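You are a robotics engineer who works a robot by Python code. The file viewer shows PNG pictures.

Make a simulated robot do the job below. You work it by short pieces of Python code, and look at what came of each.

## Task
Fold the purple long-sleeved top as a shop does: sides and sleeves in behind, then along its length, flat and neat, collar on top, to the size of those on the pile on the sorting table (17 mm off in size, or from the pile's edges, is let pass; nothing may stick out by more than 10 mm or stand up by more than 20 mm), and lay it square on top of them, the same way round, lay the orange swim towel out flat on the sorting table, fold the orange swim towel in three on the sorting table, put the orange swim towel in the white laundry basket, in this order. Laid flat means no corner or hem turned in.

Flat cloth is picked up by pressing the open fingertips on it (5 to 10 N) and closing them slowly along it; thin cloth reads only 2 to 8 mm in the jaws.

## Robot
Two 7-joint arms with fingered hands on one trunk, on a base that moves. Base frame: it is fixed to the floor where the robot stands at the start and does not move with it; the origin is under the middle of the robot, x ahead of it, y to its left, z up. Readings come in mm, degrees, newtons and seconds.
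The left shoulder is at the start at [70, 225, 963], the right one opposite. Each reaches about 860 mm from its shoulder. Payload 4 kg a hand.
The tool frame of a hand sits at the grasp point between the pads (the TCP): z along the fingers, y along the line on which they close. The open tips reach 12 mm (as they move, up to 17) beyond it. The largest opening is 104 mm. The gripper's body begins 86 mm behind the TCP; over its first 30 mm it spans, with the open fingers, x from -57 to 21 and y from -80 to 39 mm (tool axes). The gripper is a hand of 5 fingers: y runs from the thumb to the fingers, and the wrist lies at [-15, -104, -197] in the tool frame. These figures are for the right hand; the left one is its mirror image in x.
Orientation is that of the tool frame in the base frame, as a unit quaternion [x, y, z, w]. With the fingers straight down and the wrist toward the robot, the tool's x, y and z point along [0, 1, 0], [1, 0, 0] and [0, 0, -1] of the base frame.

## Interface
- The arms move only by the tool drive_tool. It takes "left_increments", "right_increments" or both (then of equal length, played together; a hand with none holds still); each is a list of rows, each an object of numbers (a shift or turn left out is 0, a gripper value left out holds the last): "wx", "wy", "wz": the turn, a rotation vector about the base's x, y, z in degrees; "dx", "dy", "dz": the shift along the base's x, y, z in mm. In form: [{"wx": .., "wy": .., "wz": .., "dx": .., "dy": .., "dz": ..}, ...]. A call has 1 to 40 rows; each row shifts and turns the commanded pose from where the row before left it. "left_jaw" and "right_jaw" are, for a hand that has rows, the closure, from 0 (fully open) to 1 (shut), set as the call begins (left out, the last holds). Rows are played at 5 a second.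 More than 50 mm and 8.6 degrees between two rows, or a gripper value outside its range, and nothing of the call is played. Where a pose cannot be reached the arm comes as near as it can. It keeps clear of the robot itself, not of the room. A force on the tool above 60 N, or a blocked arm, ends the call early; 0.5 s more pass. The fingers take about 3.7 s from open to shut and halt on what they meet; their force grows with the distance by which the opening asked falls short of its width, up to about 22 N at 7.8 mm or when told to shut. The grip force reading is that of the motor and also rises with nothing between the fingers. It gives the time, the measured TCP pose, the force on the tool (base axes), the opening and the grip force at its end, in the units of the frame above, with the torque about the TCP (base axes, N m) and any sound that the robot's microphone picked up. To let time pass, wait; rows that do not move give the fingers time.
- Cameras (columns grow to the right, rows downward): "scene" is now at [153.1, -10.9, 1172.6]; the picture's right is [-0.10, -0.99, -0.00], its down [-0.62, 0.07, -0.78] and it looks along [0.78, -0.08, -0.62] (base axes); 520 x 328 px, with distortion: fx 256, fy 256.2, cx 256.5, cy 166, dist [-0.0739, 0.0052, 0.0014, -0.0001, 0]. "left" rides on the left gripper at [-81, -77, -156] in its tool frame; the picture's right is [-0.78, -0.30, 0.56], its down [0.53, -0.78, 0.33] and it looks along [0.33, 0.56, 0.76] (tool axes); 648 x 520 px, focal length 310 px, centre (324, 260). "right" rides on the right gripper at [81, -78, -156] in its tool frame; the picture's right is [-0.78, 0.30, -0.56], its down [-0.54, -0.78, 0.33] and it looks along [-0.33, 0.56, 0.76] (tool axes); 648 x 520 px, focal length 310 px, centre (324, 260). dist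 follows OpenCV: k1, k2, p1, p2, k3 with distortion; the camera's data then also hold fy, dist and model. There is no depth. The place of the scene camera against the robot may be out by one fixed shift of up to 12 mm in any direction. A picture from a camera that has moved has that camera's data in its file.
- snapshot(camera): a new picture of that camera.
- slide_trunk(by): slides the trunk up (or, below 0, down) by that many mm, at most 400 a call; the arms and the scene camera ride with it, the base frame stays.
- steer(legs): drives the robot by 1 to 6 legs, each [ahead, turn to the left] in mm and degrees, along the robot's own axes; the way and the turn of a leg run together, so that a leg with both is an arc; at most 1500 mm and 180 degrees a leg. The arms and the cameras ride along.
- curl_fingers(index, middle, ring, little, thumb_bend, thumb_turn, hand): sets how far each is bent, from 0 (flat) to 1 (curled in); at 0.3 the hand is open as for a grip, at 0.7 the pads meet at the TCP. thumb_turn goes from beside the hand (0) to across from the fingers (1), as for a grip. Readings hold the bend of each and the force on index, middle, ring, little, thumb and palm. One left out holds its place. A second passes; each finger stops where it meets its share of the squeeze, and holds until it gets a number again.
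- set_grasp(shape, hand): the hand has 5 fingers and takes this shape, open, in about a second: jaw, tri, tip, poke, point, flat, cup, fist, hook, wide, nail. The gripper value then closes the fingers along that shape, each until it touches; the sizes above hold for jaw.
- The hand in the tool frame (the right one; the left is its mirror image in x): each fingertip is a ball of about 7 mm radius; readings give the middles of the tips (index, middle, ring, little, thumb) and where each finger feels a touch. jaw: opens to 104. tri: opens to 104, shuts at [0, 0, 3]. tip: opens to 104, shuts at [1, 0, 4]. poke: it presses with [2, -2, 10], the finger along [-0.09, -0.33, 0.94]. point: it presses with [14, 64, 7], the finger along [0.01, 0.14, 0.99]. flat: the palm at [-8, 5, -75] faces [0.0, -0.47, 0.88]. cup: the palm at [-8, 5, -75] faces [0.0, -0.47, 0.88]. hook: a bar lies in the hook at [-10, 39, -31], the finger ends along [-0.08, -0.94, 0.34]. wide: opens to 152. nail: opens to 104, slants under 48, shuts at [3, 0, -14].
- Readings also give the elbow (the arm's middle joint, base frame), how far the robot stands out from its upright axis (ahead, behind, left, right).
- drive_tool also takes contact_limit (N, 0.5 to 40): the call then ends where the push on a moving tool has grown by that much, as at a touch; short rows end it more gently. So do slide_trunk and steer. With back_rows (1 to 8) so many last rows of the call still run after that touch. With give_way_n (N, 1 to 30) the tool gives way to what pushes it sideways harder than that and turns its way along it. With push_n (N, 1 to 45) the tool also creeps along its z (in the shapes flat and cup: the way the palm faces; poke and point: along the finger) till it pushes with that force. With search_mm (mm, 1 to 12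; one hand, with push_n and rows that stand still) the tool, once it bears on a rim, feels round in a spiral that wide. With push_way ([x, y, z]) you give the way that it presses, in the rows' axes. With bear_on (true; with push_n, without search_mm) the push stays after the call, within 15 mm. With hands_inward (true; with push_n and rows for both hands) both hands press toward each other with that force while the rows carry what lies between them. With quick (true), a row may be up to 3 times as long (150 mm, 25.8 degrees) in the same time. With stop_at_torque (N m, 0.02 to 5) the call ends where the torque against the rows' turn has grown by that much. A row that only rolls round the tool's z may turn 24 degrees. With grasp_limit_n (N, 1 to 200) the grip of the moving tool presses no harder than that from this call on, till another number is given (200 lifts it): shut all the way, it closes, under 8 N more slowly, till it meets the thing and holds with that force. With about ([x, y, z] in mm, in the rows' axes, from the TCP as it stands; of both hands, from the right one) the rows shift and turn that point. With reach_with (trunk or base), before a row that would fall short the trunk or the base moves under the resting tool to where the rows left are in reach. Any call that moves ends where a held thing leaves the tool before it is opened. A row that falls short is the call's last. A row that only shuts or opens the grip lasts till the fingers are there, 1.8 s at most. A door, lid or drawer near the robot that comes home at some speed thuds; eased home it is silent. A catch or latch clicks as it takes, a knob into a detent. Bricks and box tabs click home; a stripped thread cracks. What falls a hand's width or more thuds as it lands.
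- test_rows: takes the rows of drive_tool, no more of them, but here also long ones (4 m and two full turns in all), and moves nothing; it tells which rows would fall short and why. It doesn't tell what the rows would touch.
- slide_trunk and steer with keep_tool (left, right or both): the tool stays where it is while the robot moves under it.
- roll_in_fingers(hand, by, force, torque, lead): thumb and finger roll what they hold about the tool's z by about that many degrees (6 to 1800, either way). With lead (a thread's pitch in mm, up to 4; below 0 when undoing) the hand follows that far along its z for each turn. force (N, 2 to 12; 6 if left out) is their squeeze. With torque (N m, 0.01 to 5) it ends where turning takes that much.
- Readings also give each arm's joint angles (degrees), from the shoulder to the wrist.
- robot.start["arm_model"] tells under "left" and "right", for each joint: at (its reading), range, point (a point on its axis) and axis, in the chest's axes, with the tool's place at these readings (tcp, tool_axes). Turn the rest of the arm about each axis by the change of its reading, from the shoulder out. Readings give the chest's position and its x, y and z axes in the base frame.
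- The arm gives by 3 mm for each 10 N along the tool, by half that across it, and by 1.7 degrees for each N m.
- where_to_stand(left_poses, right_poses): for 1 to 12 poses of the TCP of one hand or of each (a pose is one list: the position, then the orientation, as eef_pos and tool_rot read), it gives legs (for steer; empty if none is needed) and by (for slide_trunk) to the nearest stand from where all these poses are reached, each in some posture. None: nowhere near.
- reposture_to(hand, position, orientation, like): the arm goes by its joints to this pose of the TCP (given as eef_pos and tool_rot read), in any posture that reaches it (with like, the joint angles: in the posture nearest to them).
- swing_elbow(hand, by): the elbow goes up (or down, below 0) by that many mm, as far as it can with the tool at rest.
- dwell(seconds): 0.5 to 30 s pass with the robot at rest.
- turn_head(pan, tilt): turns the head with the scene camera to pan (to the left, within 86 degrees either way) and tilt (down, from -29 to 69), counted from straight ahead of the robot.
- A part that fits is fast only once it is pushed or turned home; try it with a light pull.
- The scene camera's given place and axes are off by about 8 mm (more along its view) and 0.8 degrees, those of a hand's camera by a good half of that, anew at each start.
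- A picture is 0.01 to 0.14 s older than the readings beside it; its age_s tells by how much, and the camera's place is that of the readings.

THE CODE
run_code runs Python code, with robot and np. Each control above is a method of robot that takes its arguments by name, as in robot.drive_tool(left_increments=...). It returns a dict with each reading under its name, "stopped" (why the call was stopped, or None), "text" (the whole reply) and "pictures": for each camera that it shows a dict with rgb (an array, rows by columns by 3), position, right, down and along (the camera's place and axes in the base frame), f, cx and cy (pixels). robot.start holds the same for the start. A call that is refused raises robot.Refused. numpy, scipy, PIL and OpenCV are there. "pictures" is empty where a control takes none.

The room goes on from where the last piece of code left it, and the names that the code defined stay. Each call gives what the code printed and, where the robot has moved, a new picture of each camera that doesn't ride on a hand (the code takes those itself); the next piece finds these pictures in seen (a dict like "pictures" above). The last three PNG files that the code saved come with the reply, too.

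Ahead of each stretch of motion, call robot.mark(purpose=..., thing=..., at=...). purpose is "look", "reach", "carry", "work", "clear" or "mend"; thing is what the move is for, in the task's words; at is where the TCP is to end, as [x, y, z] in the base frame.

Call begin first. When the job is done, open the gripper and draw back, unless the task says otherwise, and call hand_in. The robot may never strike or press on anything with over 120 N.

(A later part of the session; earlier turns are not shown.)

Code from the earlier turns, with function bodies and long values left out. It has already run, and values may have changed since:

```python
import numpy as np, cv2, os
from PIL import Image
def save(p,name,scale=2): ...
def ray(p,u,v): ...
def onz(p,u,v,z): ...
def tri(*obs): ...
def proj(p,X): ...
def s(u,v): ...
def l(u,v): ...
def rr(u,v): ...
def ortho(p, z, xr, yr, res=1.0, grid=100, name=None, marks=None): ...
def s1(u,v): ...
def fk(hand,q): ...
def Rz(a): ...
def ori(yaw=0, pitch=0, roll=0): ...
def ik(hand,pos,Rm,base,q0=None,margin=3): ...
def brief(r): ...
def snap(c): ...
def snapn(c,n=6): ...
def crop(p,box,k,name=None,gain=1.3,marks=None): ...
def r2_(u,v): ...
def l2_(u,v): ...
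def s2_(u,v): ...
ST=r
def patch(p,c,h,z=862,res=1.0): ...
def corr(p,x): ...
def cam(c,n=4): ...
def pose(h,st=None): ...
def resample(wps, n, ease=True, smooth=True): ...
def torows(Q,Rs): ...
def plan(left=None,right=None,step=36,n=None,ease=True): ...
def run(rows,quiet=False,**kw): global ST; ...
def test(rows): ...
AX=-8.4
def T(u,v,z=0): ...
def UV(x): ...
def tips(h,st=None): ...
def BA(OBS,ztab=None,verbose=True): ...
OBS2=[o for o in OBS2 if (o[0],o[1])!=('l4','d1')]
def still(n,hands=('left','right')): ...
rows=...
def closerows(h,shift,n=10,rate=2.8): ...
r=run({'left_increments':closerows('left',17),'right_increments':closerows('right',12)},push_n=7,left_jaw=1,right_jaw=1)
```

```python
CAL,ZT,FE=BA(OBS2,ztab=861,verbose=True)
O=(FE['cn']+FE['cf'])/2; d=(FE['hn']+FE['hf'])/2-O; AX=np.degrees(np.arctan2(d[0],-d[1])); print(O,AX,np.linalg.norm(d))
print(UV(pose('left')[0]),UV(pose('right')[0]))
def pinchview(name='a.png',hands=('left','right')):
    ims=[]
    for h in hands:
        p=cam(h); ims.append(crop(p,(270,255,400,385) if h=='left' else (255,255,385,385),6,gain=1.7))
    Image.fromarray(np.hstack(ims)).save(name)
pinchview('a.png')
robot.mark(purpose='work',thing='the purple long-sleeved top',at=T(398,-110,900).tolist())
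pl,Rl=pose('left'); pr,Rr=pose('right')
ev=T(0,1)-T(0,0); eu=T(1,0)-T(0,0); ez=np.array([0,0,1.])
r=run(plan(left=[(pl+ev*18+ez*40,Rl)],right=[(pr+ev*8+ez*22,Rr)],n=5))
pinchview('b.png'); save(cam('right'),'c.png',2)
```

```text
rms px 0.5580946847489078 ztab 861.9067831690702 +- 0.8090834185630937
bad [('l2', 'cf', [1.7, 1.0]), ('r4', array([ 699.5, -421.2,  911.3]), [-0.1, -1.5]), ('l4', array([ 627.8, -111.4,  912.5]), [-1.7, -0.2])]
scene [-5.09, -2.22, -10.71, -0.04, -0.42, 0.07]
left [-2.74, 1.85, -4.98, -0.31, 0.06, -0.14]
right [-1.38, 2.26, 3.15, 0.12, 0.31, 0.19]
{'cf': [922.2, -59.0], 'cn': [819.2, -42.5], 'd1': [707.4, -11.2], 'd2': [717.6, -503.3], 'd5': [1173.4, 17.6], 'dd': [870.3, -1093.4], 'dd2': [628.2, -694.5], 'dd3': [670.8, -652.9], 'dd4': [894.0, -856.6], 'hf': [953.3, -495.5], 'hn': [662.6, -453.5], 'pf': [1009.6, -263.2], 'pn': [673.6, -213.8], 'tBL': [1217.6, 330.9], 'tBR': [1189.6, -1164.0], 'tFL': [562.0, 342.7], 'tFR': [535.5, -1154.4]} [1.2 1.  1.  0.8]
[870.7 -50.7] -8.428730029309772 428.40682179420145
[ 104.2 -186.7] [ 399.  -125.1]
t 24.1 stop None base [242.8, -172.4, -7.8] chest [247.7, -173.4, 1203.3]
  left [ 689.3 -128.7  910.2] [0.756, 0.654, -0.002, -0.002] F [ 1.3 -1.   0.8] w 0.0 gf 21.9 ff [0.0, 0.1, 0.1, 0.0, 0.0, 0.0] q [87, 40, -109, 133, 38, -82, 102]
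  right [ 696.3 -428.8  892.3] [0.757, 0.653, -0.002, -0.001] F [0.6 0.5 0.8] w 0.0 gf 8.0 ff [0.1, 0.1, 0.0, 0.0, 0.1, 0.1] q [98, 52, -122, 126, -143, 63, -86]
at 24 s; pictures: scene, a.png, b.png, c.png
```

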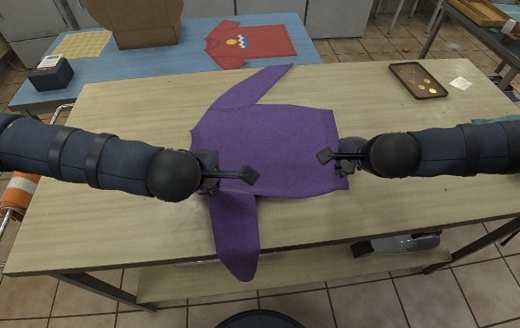

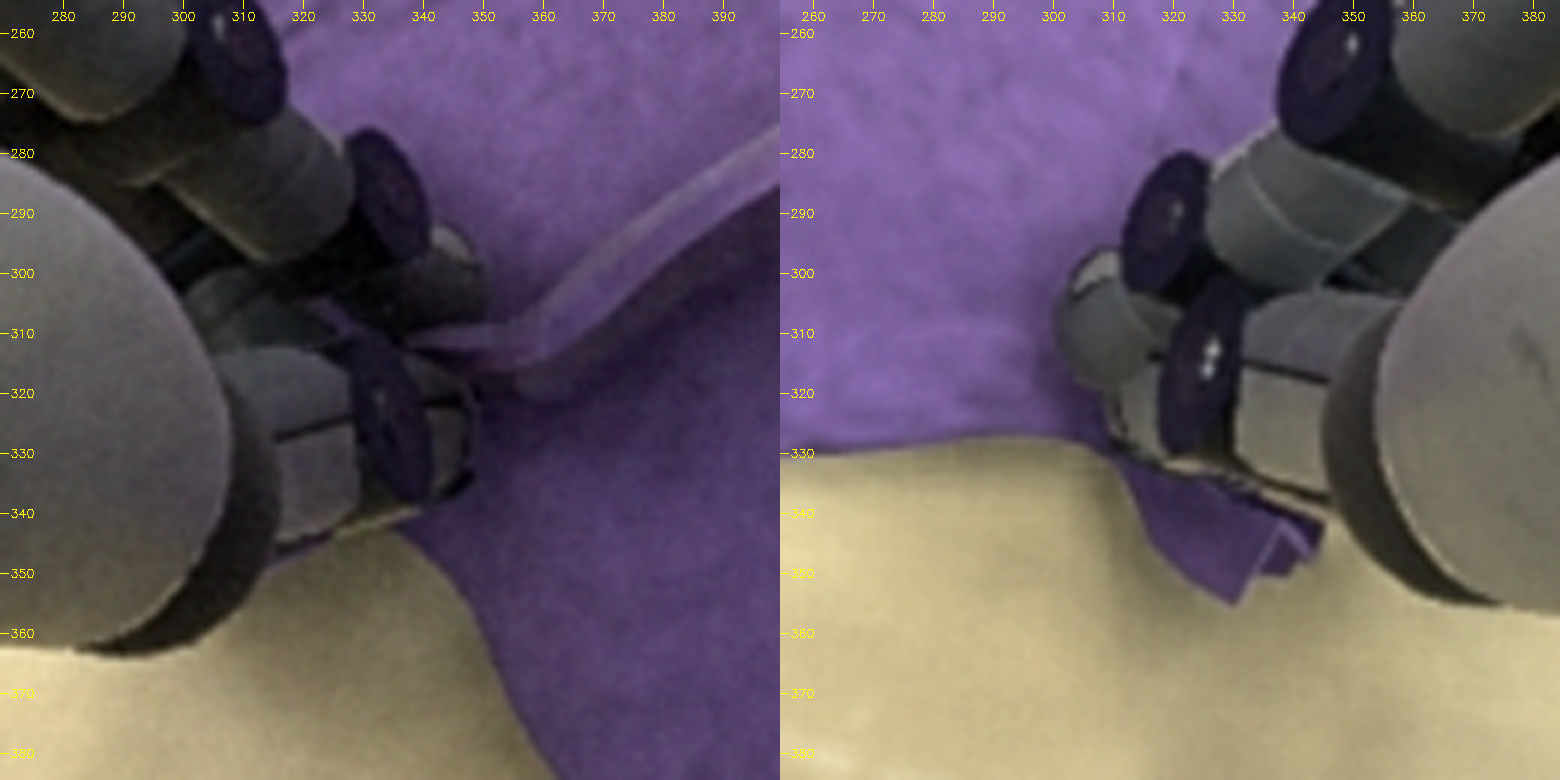

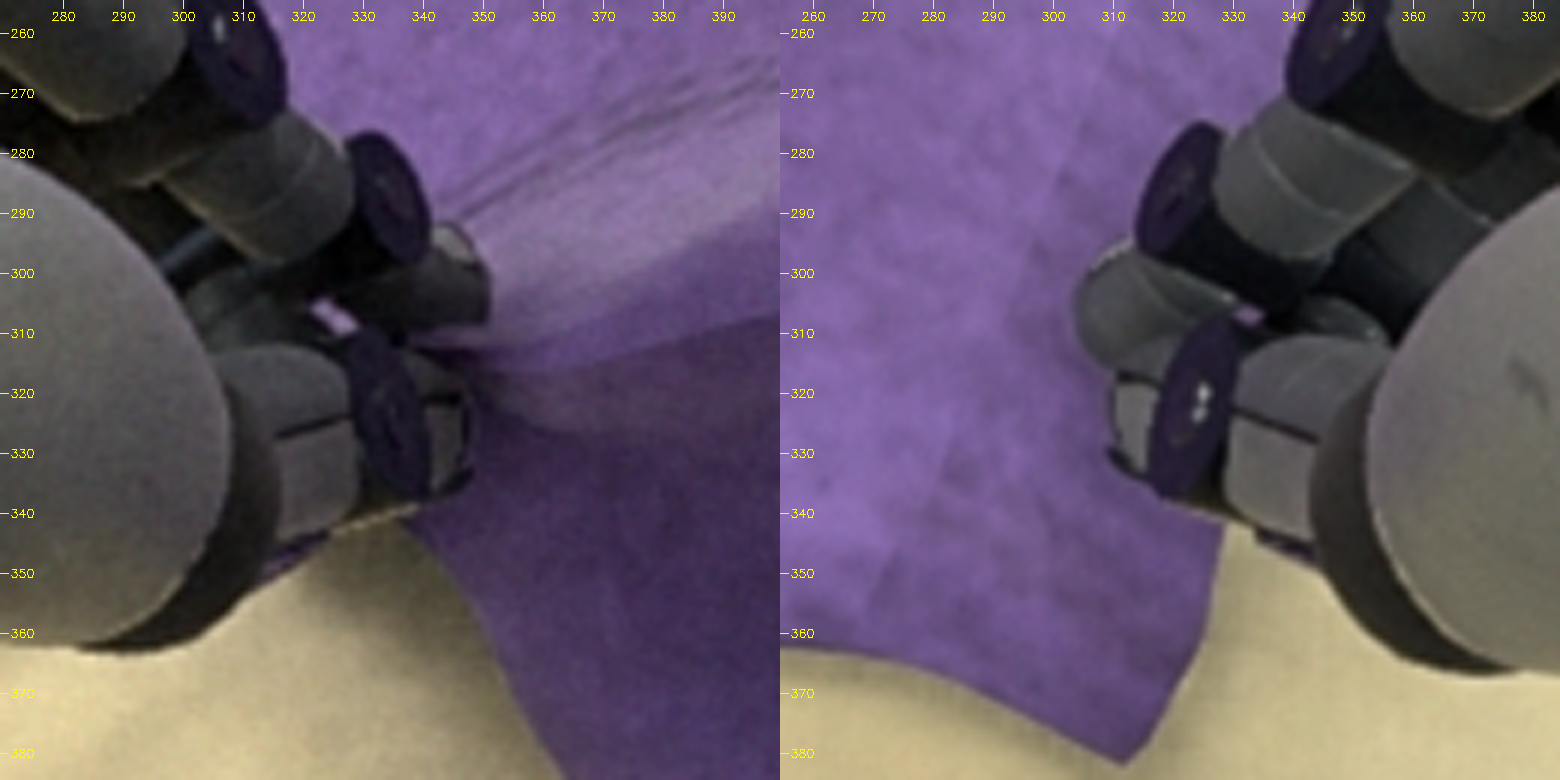

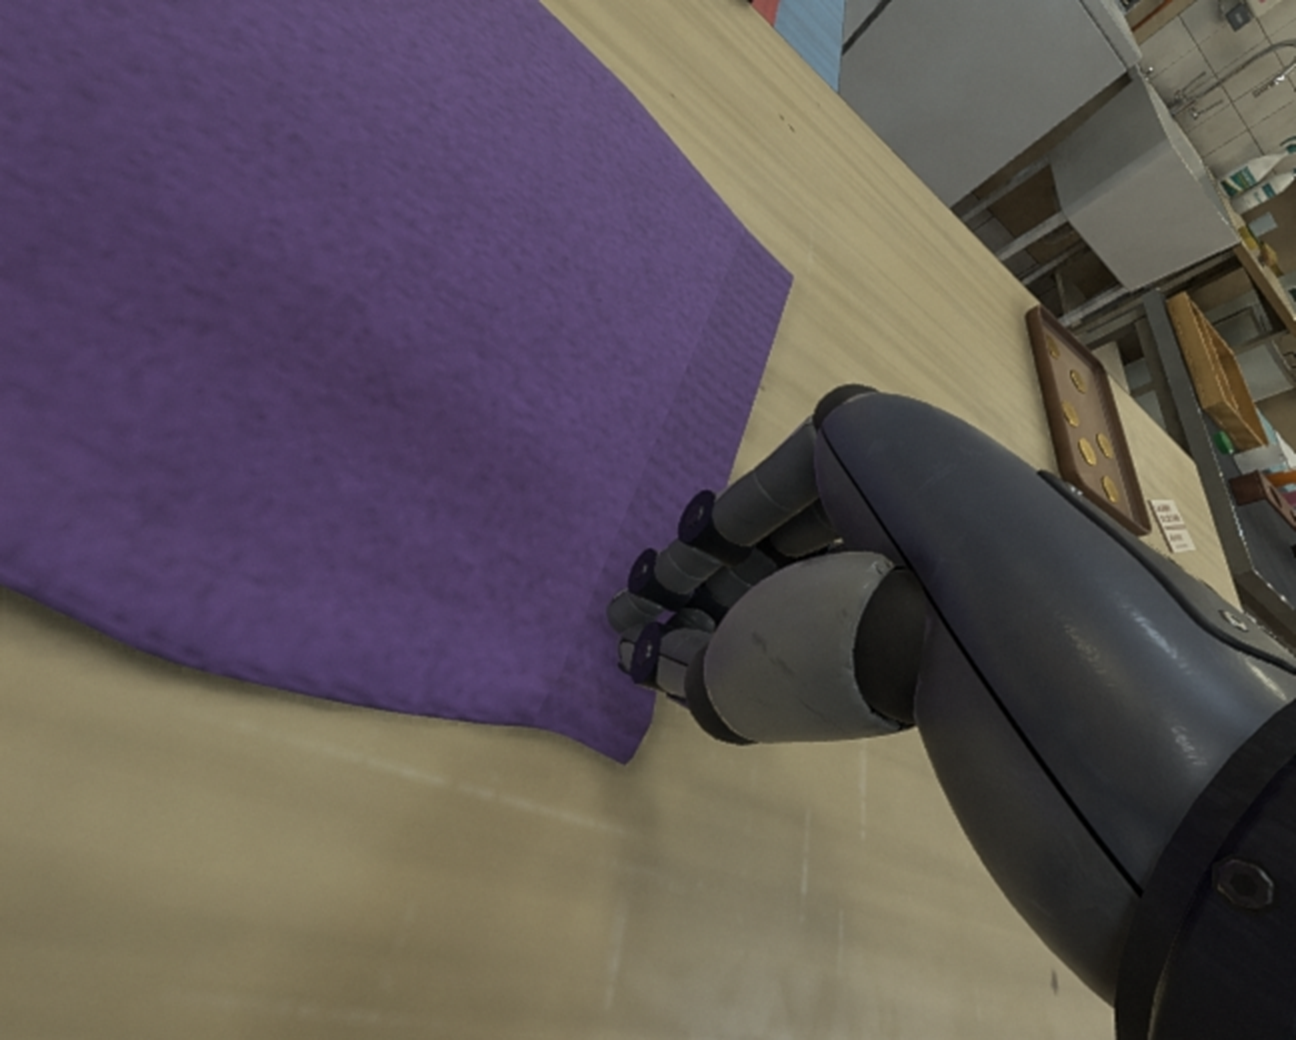

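```python
def orthoUV(p,z,ur,vr,res=0.5,grid=50,name=None,marks=None,gain=1.3):
    us=np.arange(ur[0],ur[1],res); vs=np.arange(vr[1],vr[0],-res)
    V,U=np.meshgrid(vs,us,indexing='ij')
    X=T(0,0,z)+U.ravel()[:,None]*(T(1,0)-T(0,0))+V.ravel()[:,None]*(T(0,1)-T(0,0))
    uv,zz=proj(p,X); uv[zz/np.linalg.norm(X-np.array(p['position']),axis=1)<0.45]=-100
    im=cv2.remap(np.clip(np.asarray(p['rgb'])*gain,0,255).astype(np.uint8),uv[:,0].reshape(U.shape).astype(np.float32),uv[:,1].reshape(U.shape).astype(np.float32),cv2.INTER_CUBIC)
    if grid:
        ov=im.copy()
        gv=np.arange(np.ceil(vr[0]/grid)*grid,vr[1],grid); gu=np.arange(np.ceil(ur[0]/grid)*grid,ur[1],grid)
        for g in gv: r_=int(round((vr[1]-g)/res)); cv2.line(ov,(0,r_),(im.shape[1],r_),(255,255,255),1)
        for g in gu: c_=int(round((g-ur[0])/res)); cv2.line(ov,(c_,0),(c_,im.shape[0]),(255,255,255),1)
        im=cv2.addWeighted(im,0.75,ov,0.25,0)
        for g in gv: cv2.putText(im,str(int(g)),(2,int((vr[1]-g)/res)-2),0,0.45,(255,255,0),1)
        for g in gu: cv2.putText(im,str(int(g)),(int((g-ur[0])/res)+2,12),0,0.45,(0,255,255),1)
    if marks is not None:
        for m in UV(np.array(marks)): cv2.drawMarker(im,(int(round((m[0]-ur[0])/res)),int(round((vr[1]-m[1])/res))),(255,0,0),cv2.MARKER_CROSS,12,1)
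    if name: Image.fromarray(im).save(name)
    return im
orthoUV(cam('right'),864,(200,480),(-220,-20),0.3,grid=20,name='a.png')
orthoUV(cam('scene'),864,(-50,500),(-400,420),0.8,name='b.png')
base=(246.6,-173.2,-7.8,1203.3)
for pt in [-30,-45,-60]:
    print(pt,ik('right',T(398,-78,890),ori(AX,pt),base,ST['right_joint angles']),ik('left',T(104,-5,890),ori(AX,pt),base,ST['left_joint angles']))
```

```text
-30 (array([  91.5,   41.3, -108. ,   93.8,  -96. ,   68.8, -125.1]), np.float64(0.0020076684677562567), np.float64(0.0005379549859245746)) (array([ 80.1,  21.7, -89.4,  68.3,  77.4, -78.9,  47.1]), np.float64(0.004835402983114941), np.float64(0.0010697556712947157))
-45 (array([  85.1,   34.9, -100.1,   77.3,  -85.6,   82.4, -137.5]), np.float64(0.0029074493620956), np.float64(0.0006632564466624601)) (array([ 79.2,  10.6, -86.7,  43.3,  86. , -90. ,  31.9]), np.float64(0.008458663301017669), np.float64(0.0015614717522903613))
-60 (array([  82. ,   25.5,  -99.4,   57. ,  -76.9,   94.9, -148.5]), np.float64(0.022651558013393296), np.float64(0.0054481696487185816)) (array([  80.5,   -6.2, -109.3,    7.1,  111.9,  -98.7,   12.7]), np.float64(16.135513610005624), np.float64(2.181991462801292))
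at 24 s; pictures: a.png, b.png
```

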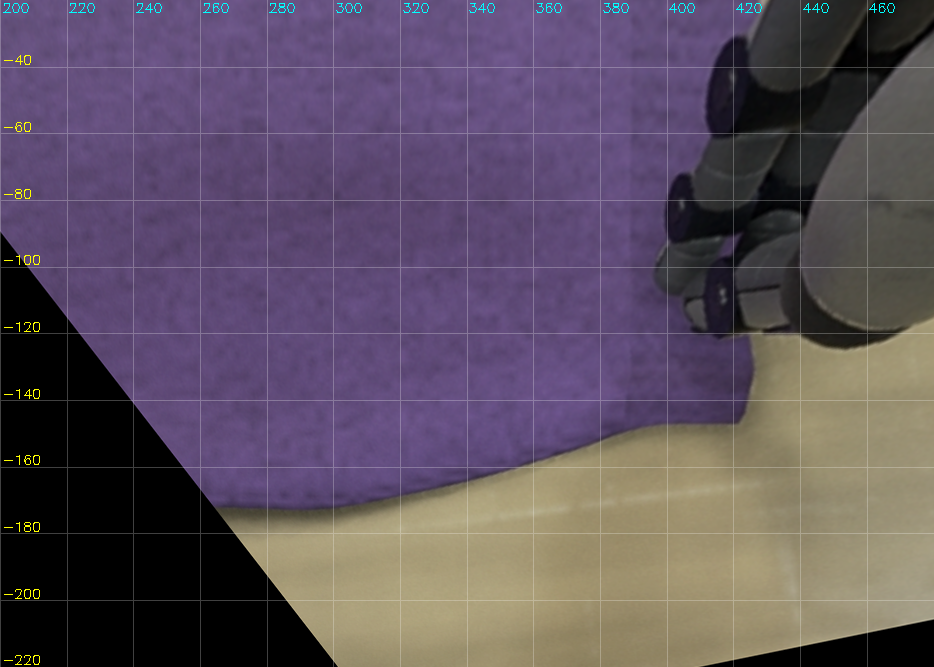

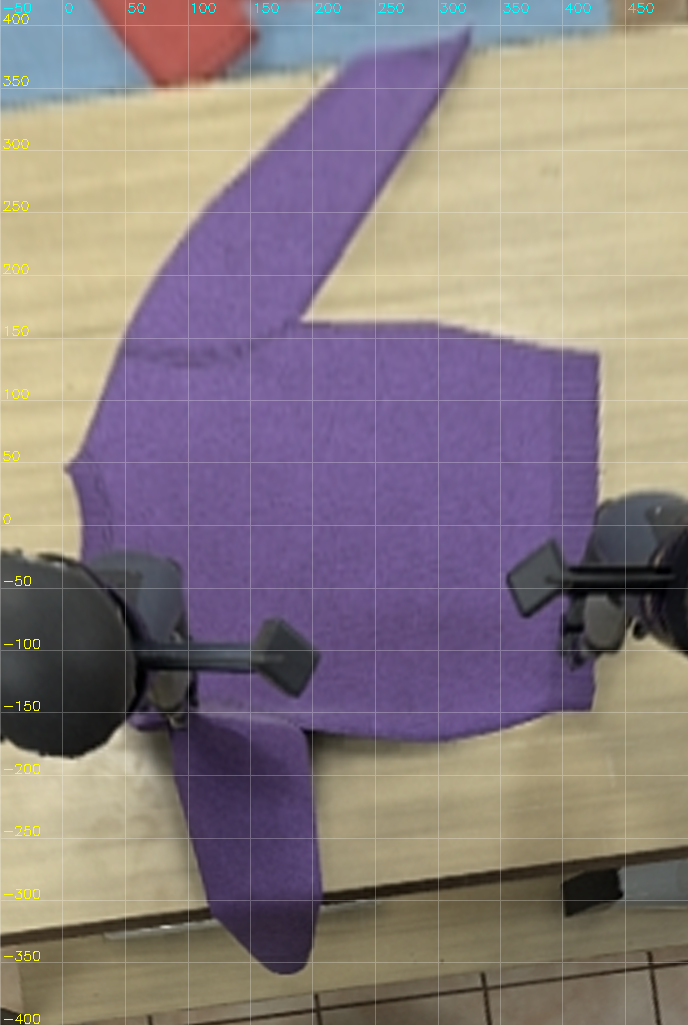

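```python
robot.mark(purpose='mend',thing='the purple long-sleeved top',at=T(376,-128,873).tolist())
r=run(plan(right=[(T(380,-126,890),ori(AX,2)),(T(376,-127.5,879),ori(AX,2))],n=6),right_jaw=0.72)
r=run({'right_increments':[dict(dz=-3.0),dict(dz=-2.0)]+[dict(dz=0.0)]*4},push_n=7)
print(UV(tips('right')))
pinchview('a.png')
```

```text
t 26.1 stop None base [242.8, -172.4, -7.8] chest [247.8, -173.5, 1203.3]
  left [ 689.2 -128.8  909.9] [0.756, 0.654, -0.002, -0.002] F [ 1.4 -1.   0.9] w 0.0 gf 23.0 ff [0.1, 0.0, 0.0, 0.1, 0.0, 0.0] q [87, 40, -109, 133, 37, -82, 102]
  right [ 688.7 -403.3  878.4] [0.756, 0.654, 0.012, 0.011] F [0.5 1.4 1.4] w 31.8 gf 0.1 ff [0.0, 0.0, 0.0, 0.1, 0.0, 0.0] q [93, 48, -122, 128, -150, 67, -79]
t 27.8 stop None base [242.8, -172.4, -7.8] chest [247.4, -173.1, 1203.4]
  left [ 689.  -128.5  909.9] [0.756, 0.654, -0.002, -0.002] F [ 0.8 -1.3  0.3] w 0.0 gf 21.6 ff [0.0, 0.0, 0.0, 0.0, 0.0, 0.0] q [87, 40, -109, 133, 37, -82, 102]
  right [ 690.5 -403.1  872.1] [0.756, 0.654, 0.014, 0.013] F [1.7 0.2 7.9] w 23.8 gf 0.8 ff [0.0, 0.0, 0.0, 0.1, 0.0, 0.0] q [92, 47, -122, 127, -151, 67, -78]
[[ 368.8 -108.2]
 [ 385.8 -108.6]
 [ 403.3 -112.6]
 [ 416.8 -110.6]
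 [ 373.9 -142.1]]
at 28 s; pictures: scene, a.png
```

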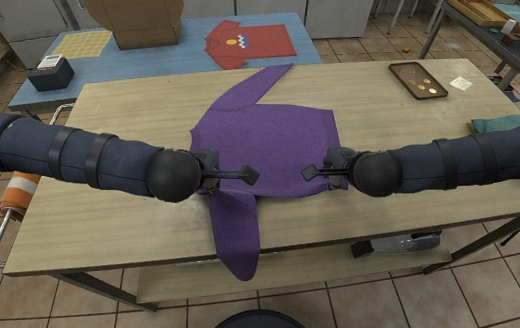

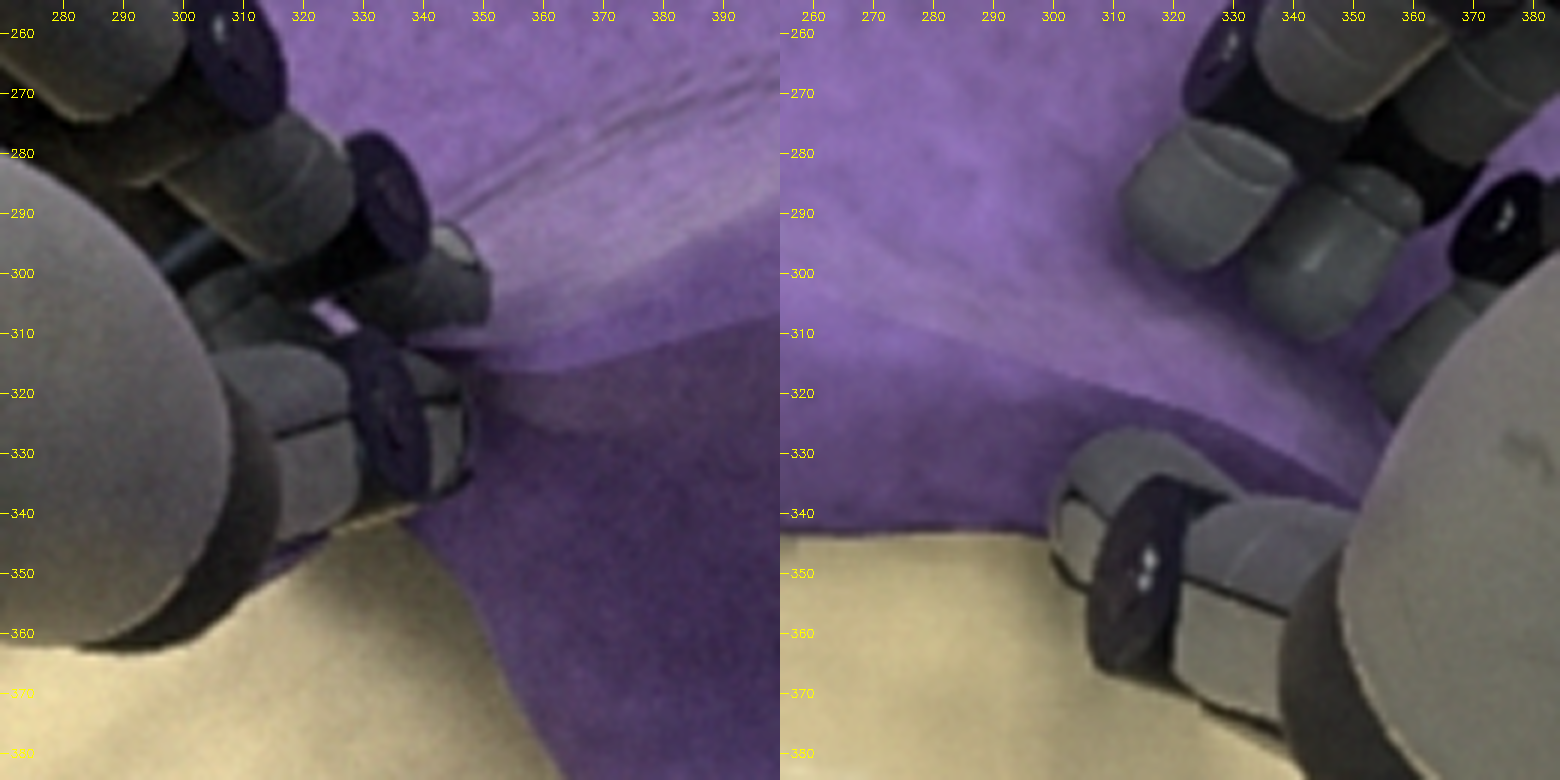

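```python
robot.mark(purpose='work',thing='the purple long-sleeved top',at=T(376,-110,895).tolist())
r=run({'right_increments':closerows('right',5,n=7)},push_n=7,right_jaw=1)
print(r['right_fingertips'])
pr,Rr=pose('right'); pl,Rl=pose('left')
r=run(plan(left=[(T(100,-140,935),ori(AX,-8))],right=[(T(379,-112,895),ori(AX,-8))],n=5))
print(r['right_fingertips'])
pinchview('b.png'); save(cam('right'),'c.png',2); save(cam('left'),'a.png',2)
```

```text
t 29.7 stop None base [242.8, -172.4, -7.8] chest [247.2, -172.6, 1203.3]
  left [ 688.8 -128.2  909.9] [0.756, 0.654, -0.002, -0.001] F [ 0.9 -1.   0.6] w 0.0 gf 22.1 ff [0.0, 0.0, 0.0, 0.0, 0.1, 0.0] q [87, 40, -109, 133, 37, -82, 102]
  right [ 694.8 -403.1  872.3] [0.756, 0.654, 0.015, 0.013] F [0.4 2.9 6.9] w 6.8 gf 22.5 ff [0.1, 0.0, 0.0, 0.0, 0.0, 0.0] q [92, 47, -122, 126, -151, 66, -79]
[[5.6, 10.9, 3.6], [-11.1, 9.0, 3.3], [-27.8, 6.3, 1.0], [-43.0, 7.4, -12.5], [1.2, -2.3, 0.5]]
t 31.2 stop None base [242.8, -172.4, -7.8] chest [247.8, -173.3, 1203.9]
  left [ 718.  -129.2  935.4] [0.757, 0.65, -0.042, -0.054] F [ 0.5 -1.3  0.2] w 0.0 gf 22.0 ff [0.0, 0.0, 0.0, 0.0, 0.0, 0.0] q [93, 40, -105, 124, 54, -77, 90]
  right [ 704.1 -409.8  892.3] [0.754, 0.653, -0.048, -0.053] F [-0.4  2.8  0.7] w 4.4 gf 22.0 ff [0.1, 0.0, 0.1, 0.1, 0.1, 0.0] q [98, 46, -120, 120, -129, 62, -92]
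[[5.6, 10.9, 3.6], [-11.0, 7.4, 3.9], [-28.5, 4.0, 1.1], [-43.1, 5.9, -11.3], [1.2, -2.3, 0.5]]
at 32 s; pictures: scene, b.png, c.png, a.png
```

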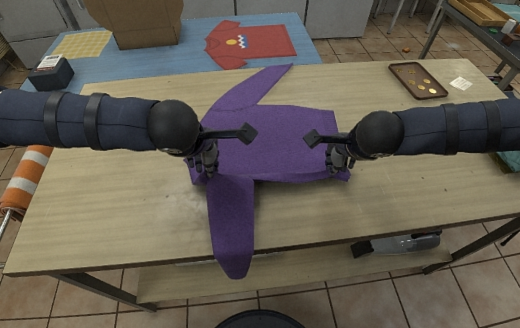

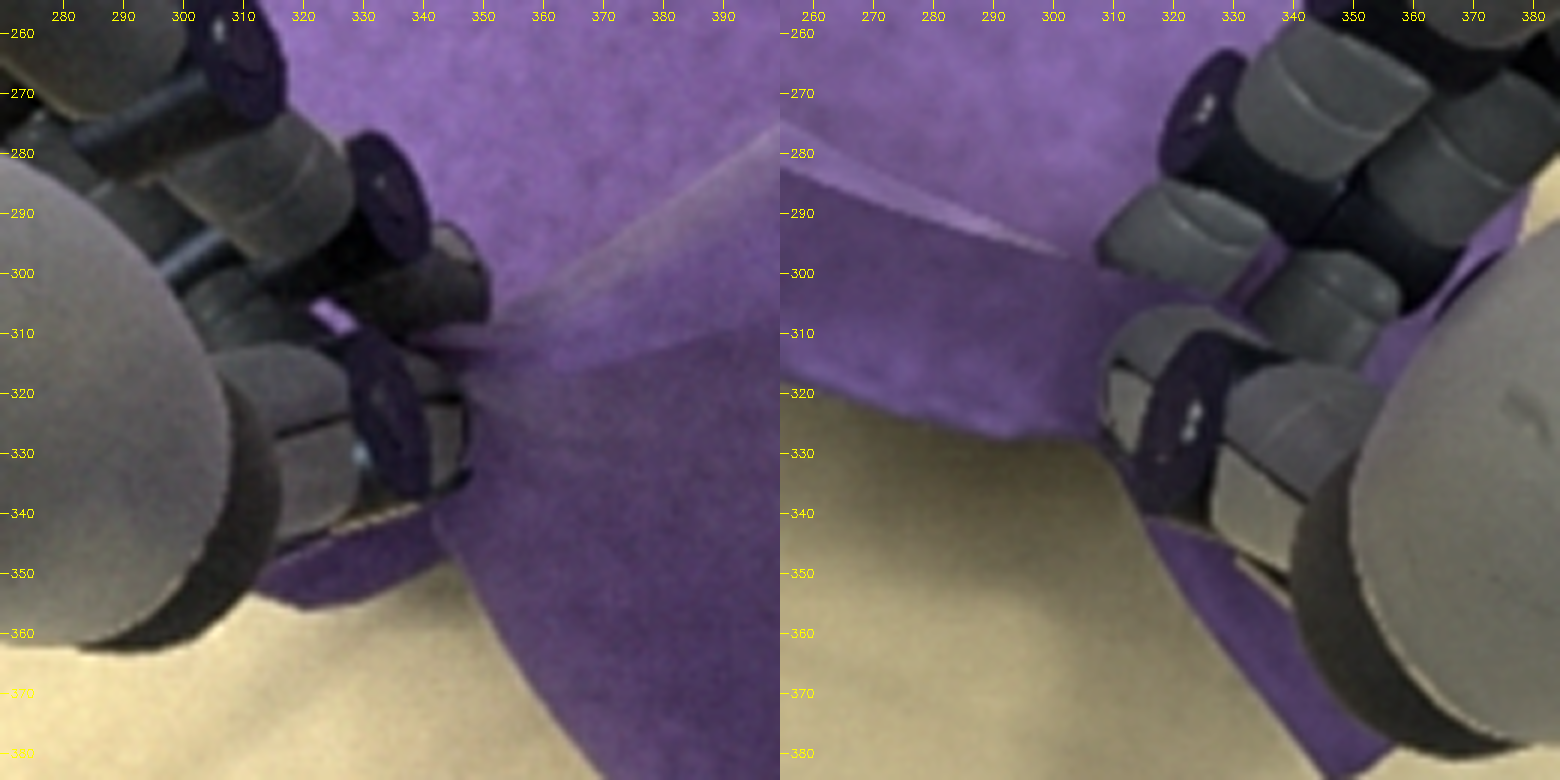

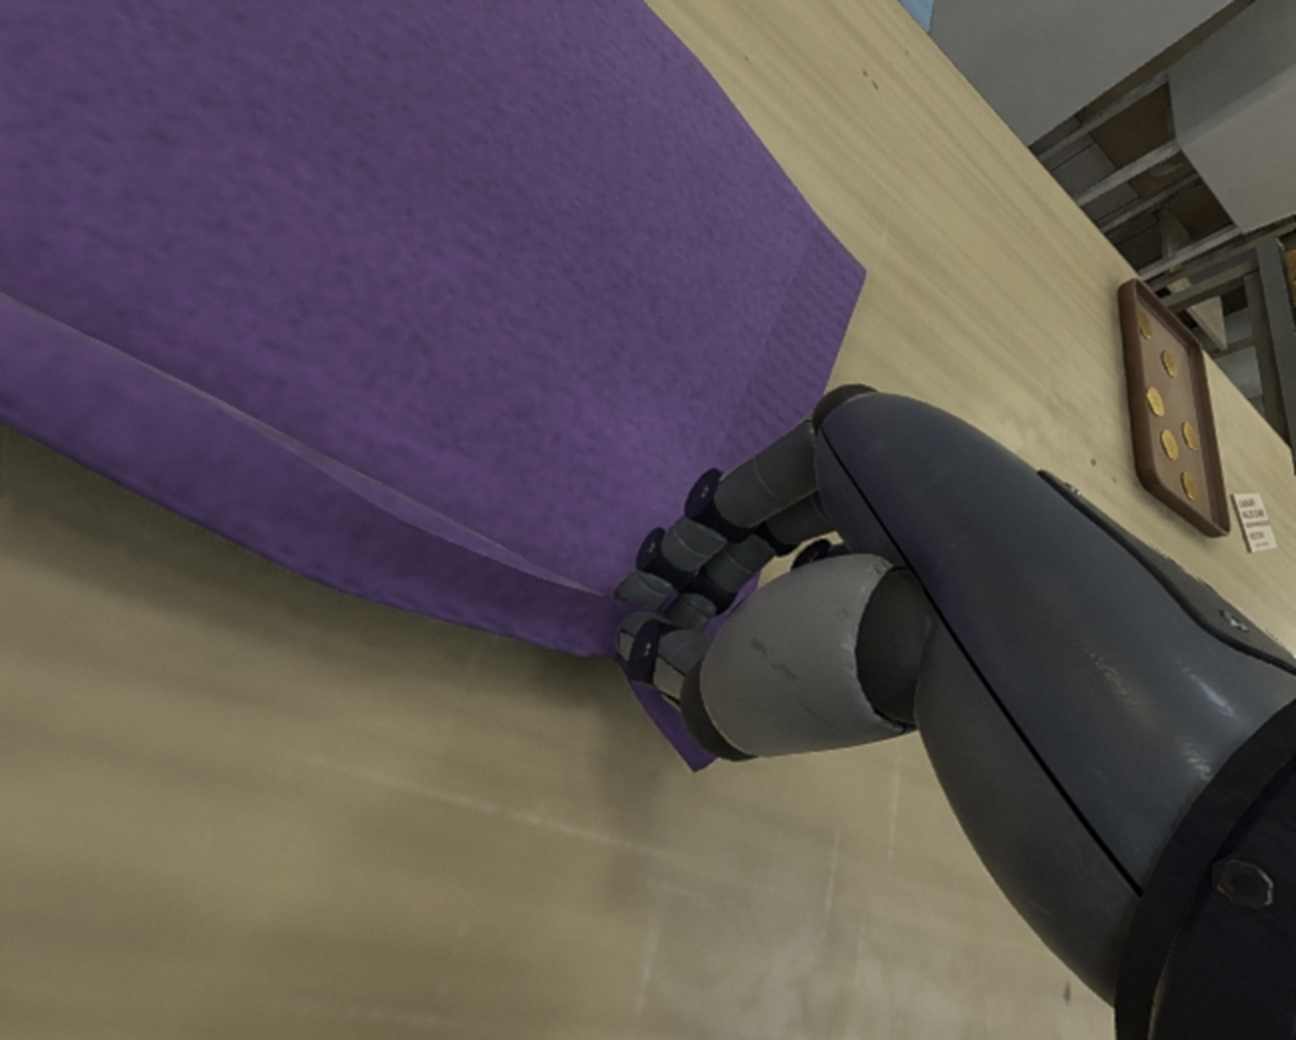

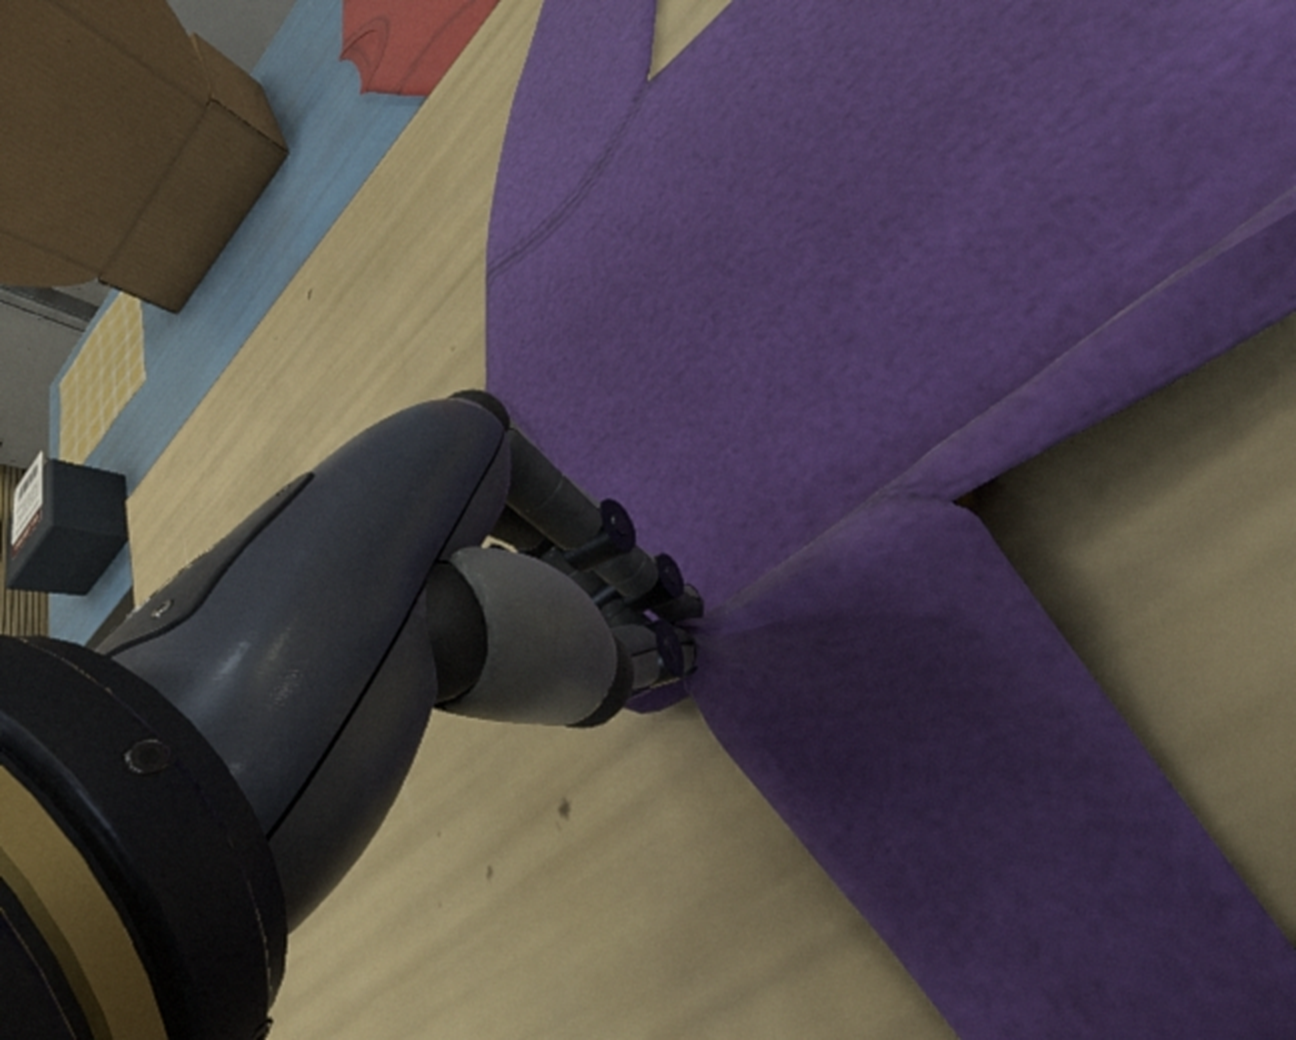

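```python
robot.mark(purpose='work',thing='the purple long-sleeved top',at=T(377,-66,888).tolist())
rows=plan(left=[(T(103,-95,950),ori(AX,-15)),(T(104,-45,930),ori(AX,-22)),(T(104,-14,897),ori(AX,-28))],
          right=[(T(378,-100,905),ori(AX,-22)),(T(378,-82,902),ori(AX,-38)),(T(378,-66,890),ori(AX,-50))],n=14)
test(rows)
r=run(rows)
save(cam('right'),'c.png',2); save(cam('left'),'a.png',2)
orthoUV(cam('scene'),864,(-50,500),(-400,420),0.8,name='b.png');
```

```text
every row is in reach
left fingertips at the last pose, as now bent (base frame): [[841.0, -158.0, 892.0], [844.0, -141.0, 892.0], [845.0, -125.0, 896.0], [855.0, -110.0, 906.0], [833.0, -149.0, 897.0]]
right fingertips at the last pose, as now bent (base frame): [[755.0, -410.0, 879.0], [750.0, -427.0, 881.0], [747.0, -444.0, 887.0], [756.0, -460.0, 894.0], [749.0, -414.0, 891.0]]
t 35.1 stop None base [242.8, -172.4, -7.8] chest [248.2, -173.4, 1203.3]
  left [ 841.8 -151.8  896.7] [0.735, 0.633, -0.16, -0.182] F [ 1.2 -0.4 -0.5] w 0.0 gf 21.4 ff [0.0, 0.0, 0.0, 0.1, 0.0, 0.1] q [87, 24, -100, 75, 83, -72, 52]
  right [ 751.  -415.4  889.1] [0.688, 0.591, -0.276, -0.318] F [0.1 2.1 0.9] w 2.4 gf 22.2 ff [0.1, 0.0, 0.1, 0.1, 0.0, 0.0] q [91, 26, -112, 67, -72, 80, -142]
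at 36 s; pictures: scene, c.png, a.png, b.png
```

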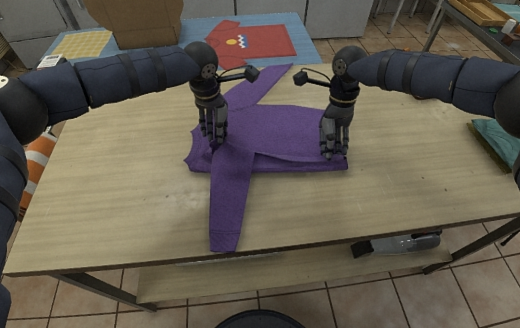

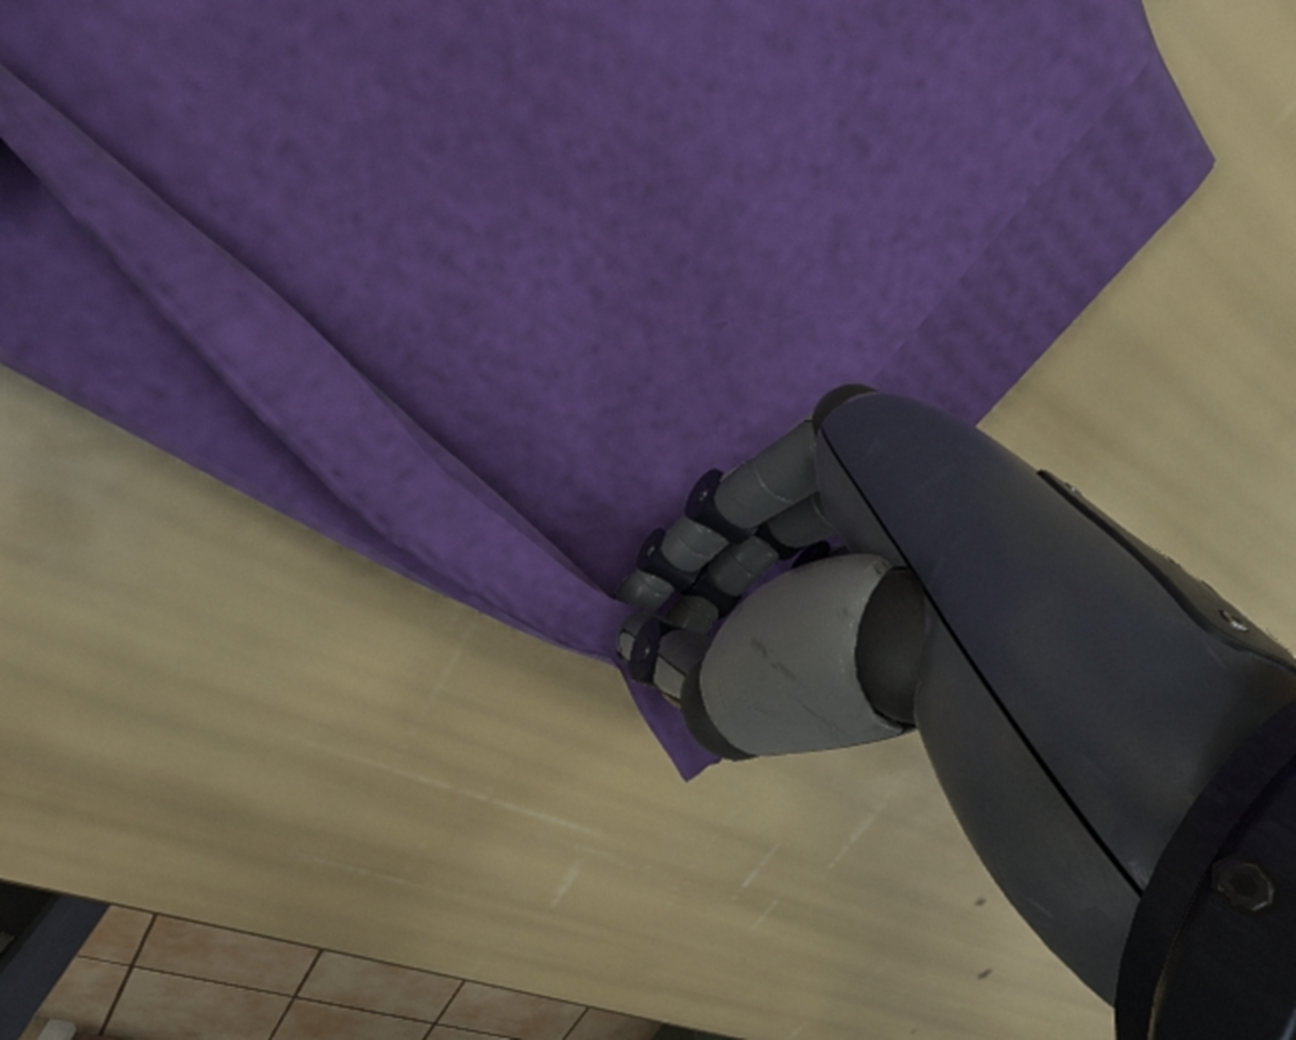

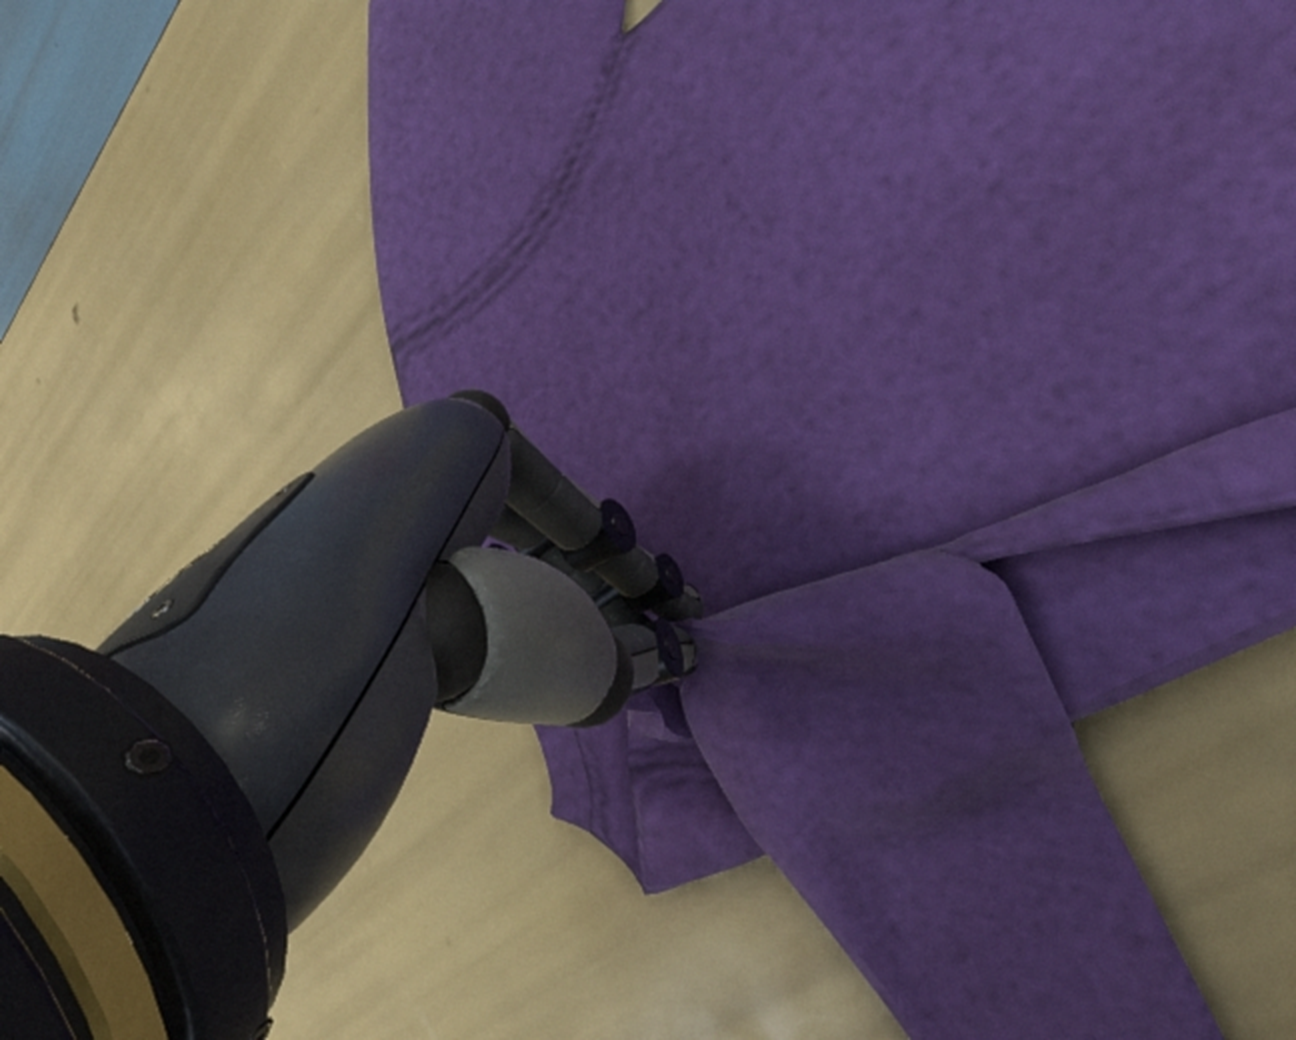

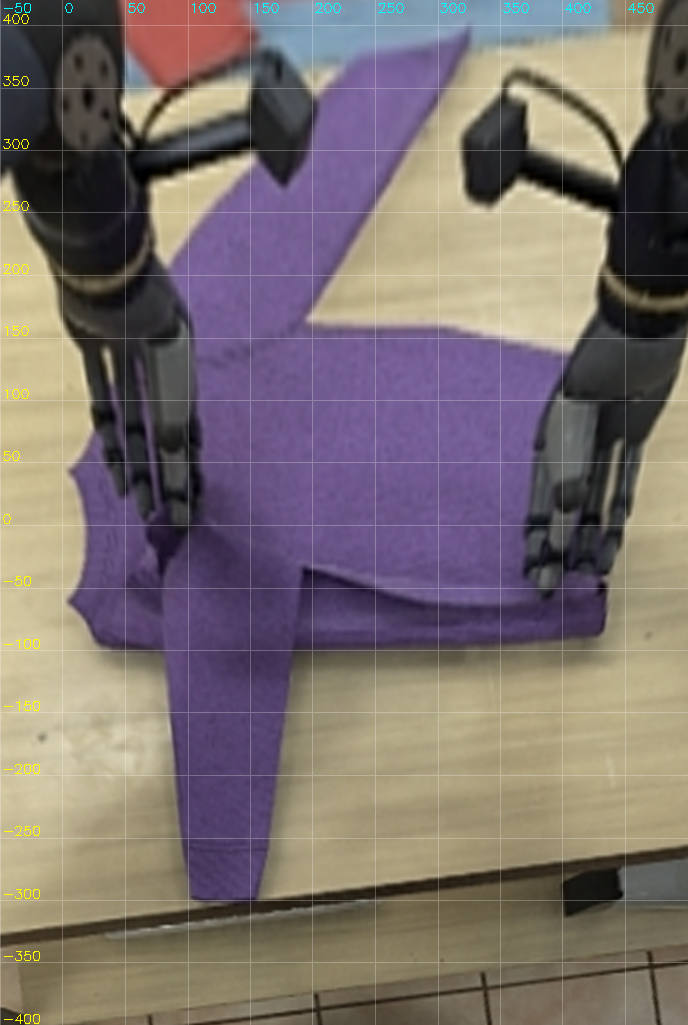

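```python
robot.mark(purpose='clear',thing='the purple long-sleeved top',at=T(378,-20,920).tolist())
r=run({'right_increments':[dict(dz=0.0)]*4},right_jaw=0.8)
save(cam('right'),'a.png',2)
r=run(plan(right=[(T(378,-35,896),ori(AX,-45)),(T(378,-15,920),ori(AX,-35))],n=6))
save(cam('right'),'c.png',2)
orthoUV(cam('scene'),864,(-50,500),(-400,420),0.8,name='b.png');
```

```text
t 37.1 stop None base [242.8, -172.4, -7.8] chest [247.6, -173.3, 1203.3]
  left [ 841.4 -151.7  896.5] [0.735, 0.633, -0.159, -0.181] F [ 0.6 -1.3  0.1] w 0.0 gf 22.1 ff [0.1, 0.0, 0.1, 0.0, 0.0, 0.0] q [87, 24, -100, 75, 83, -72, 52]
  right [ 750.3 -415.4  889.6] [0.689, 0.591, -0.276, -0.317] F [-0.1  2.2  2.5] w 20.8 gf 0.1 ff [0.0, 0.1, 0.0, 0.0, 0.1, 0.0] q [91, 26, -112, 67, -72, 80, -142]
t 38.8 stop None base [242.8, -172.4, -7.8] chest [247.7, -173.2, 1204.1]
  left [ 841.5 -151.6  896.4] [0.735, 0.633, -0.159, -0.181] F [ 0.4 -1.7 -0.7] w 0.0 gf 22.4 ff [0.0, 0.1, 0.1, 0.0, 0.0, 0.0] q [86, 24, -100, 75, 83, -73, 52]
  right [ 800.2 -422.2  919.8] [0.721, 0.623, -0.197, -0.232] F [1.3 2.3 2.2] w 21.6 gf 0.1 ff [0.0, 0.0, 0.0, 0.0, 0.1, 0.0] q [96, 28, -113, 71, -79, 72, -139]
at 39 s; pictures: scene, a.png, c.png, b.png
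```

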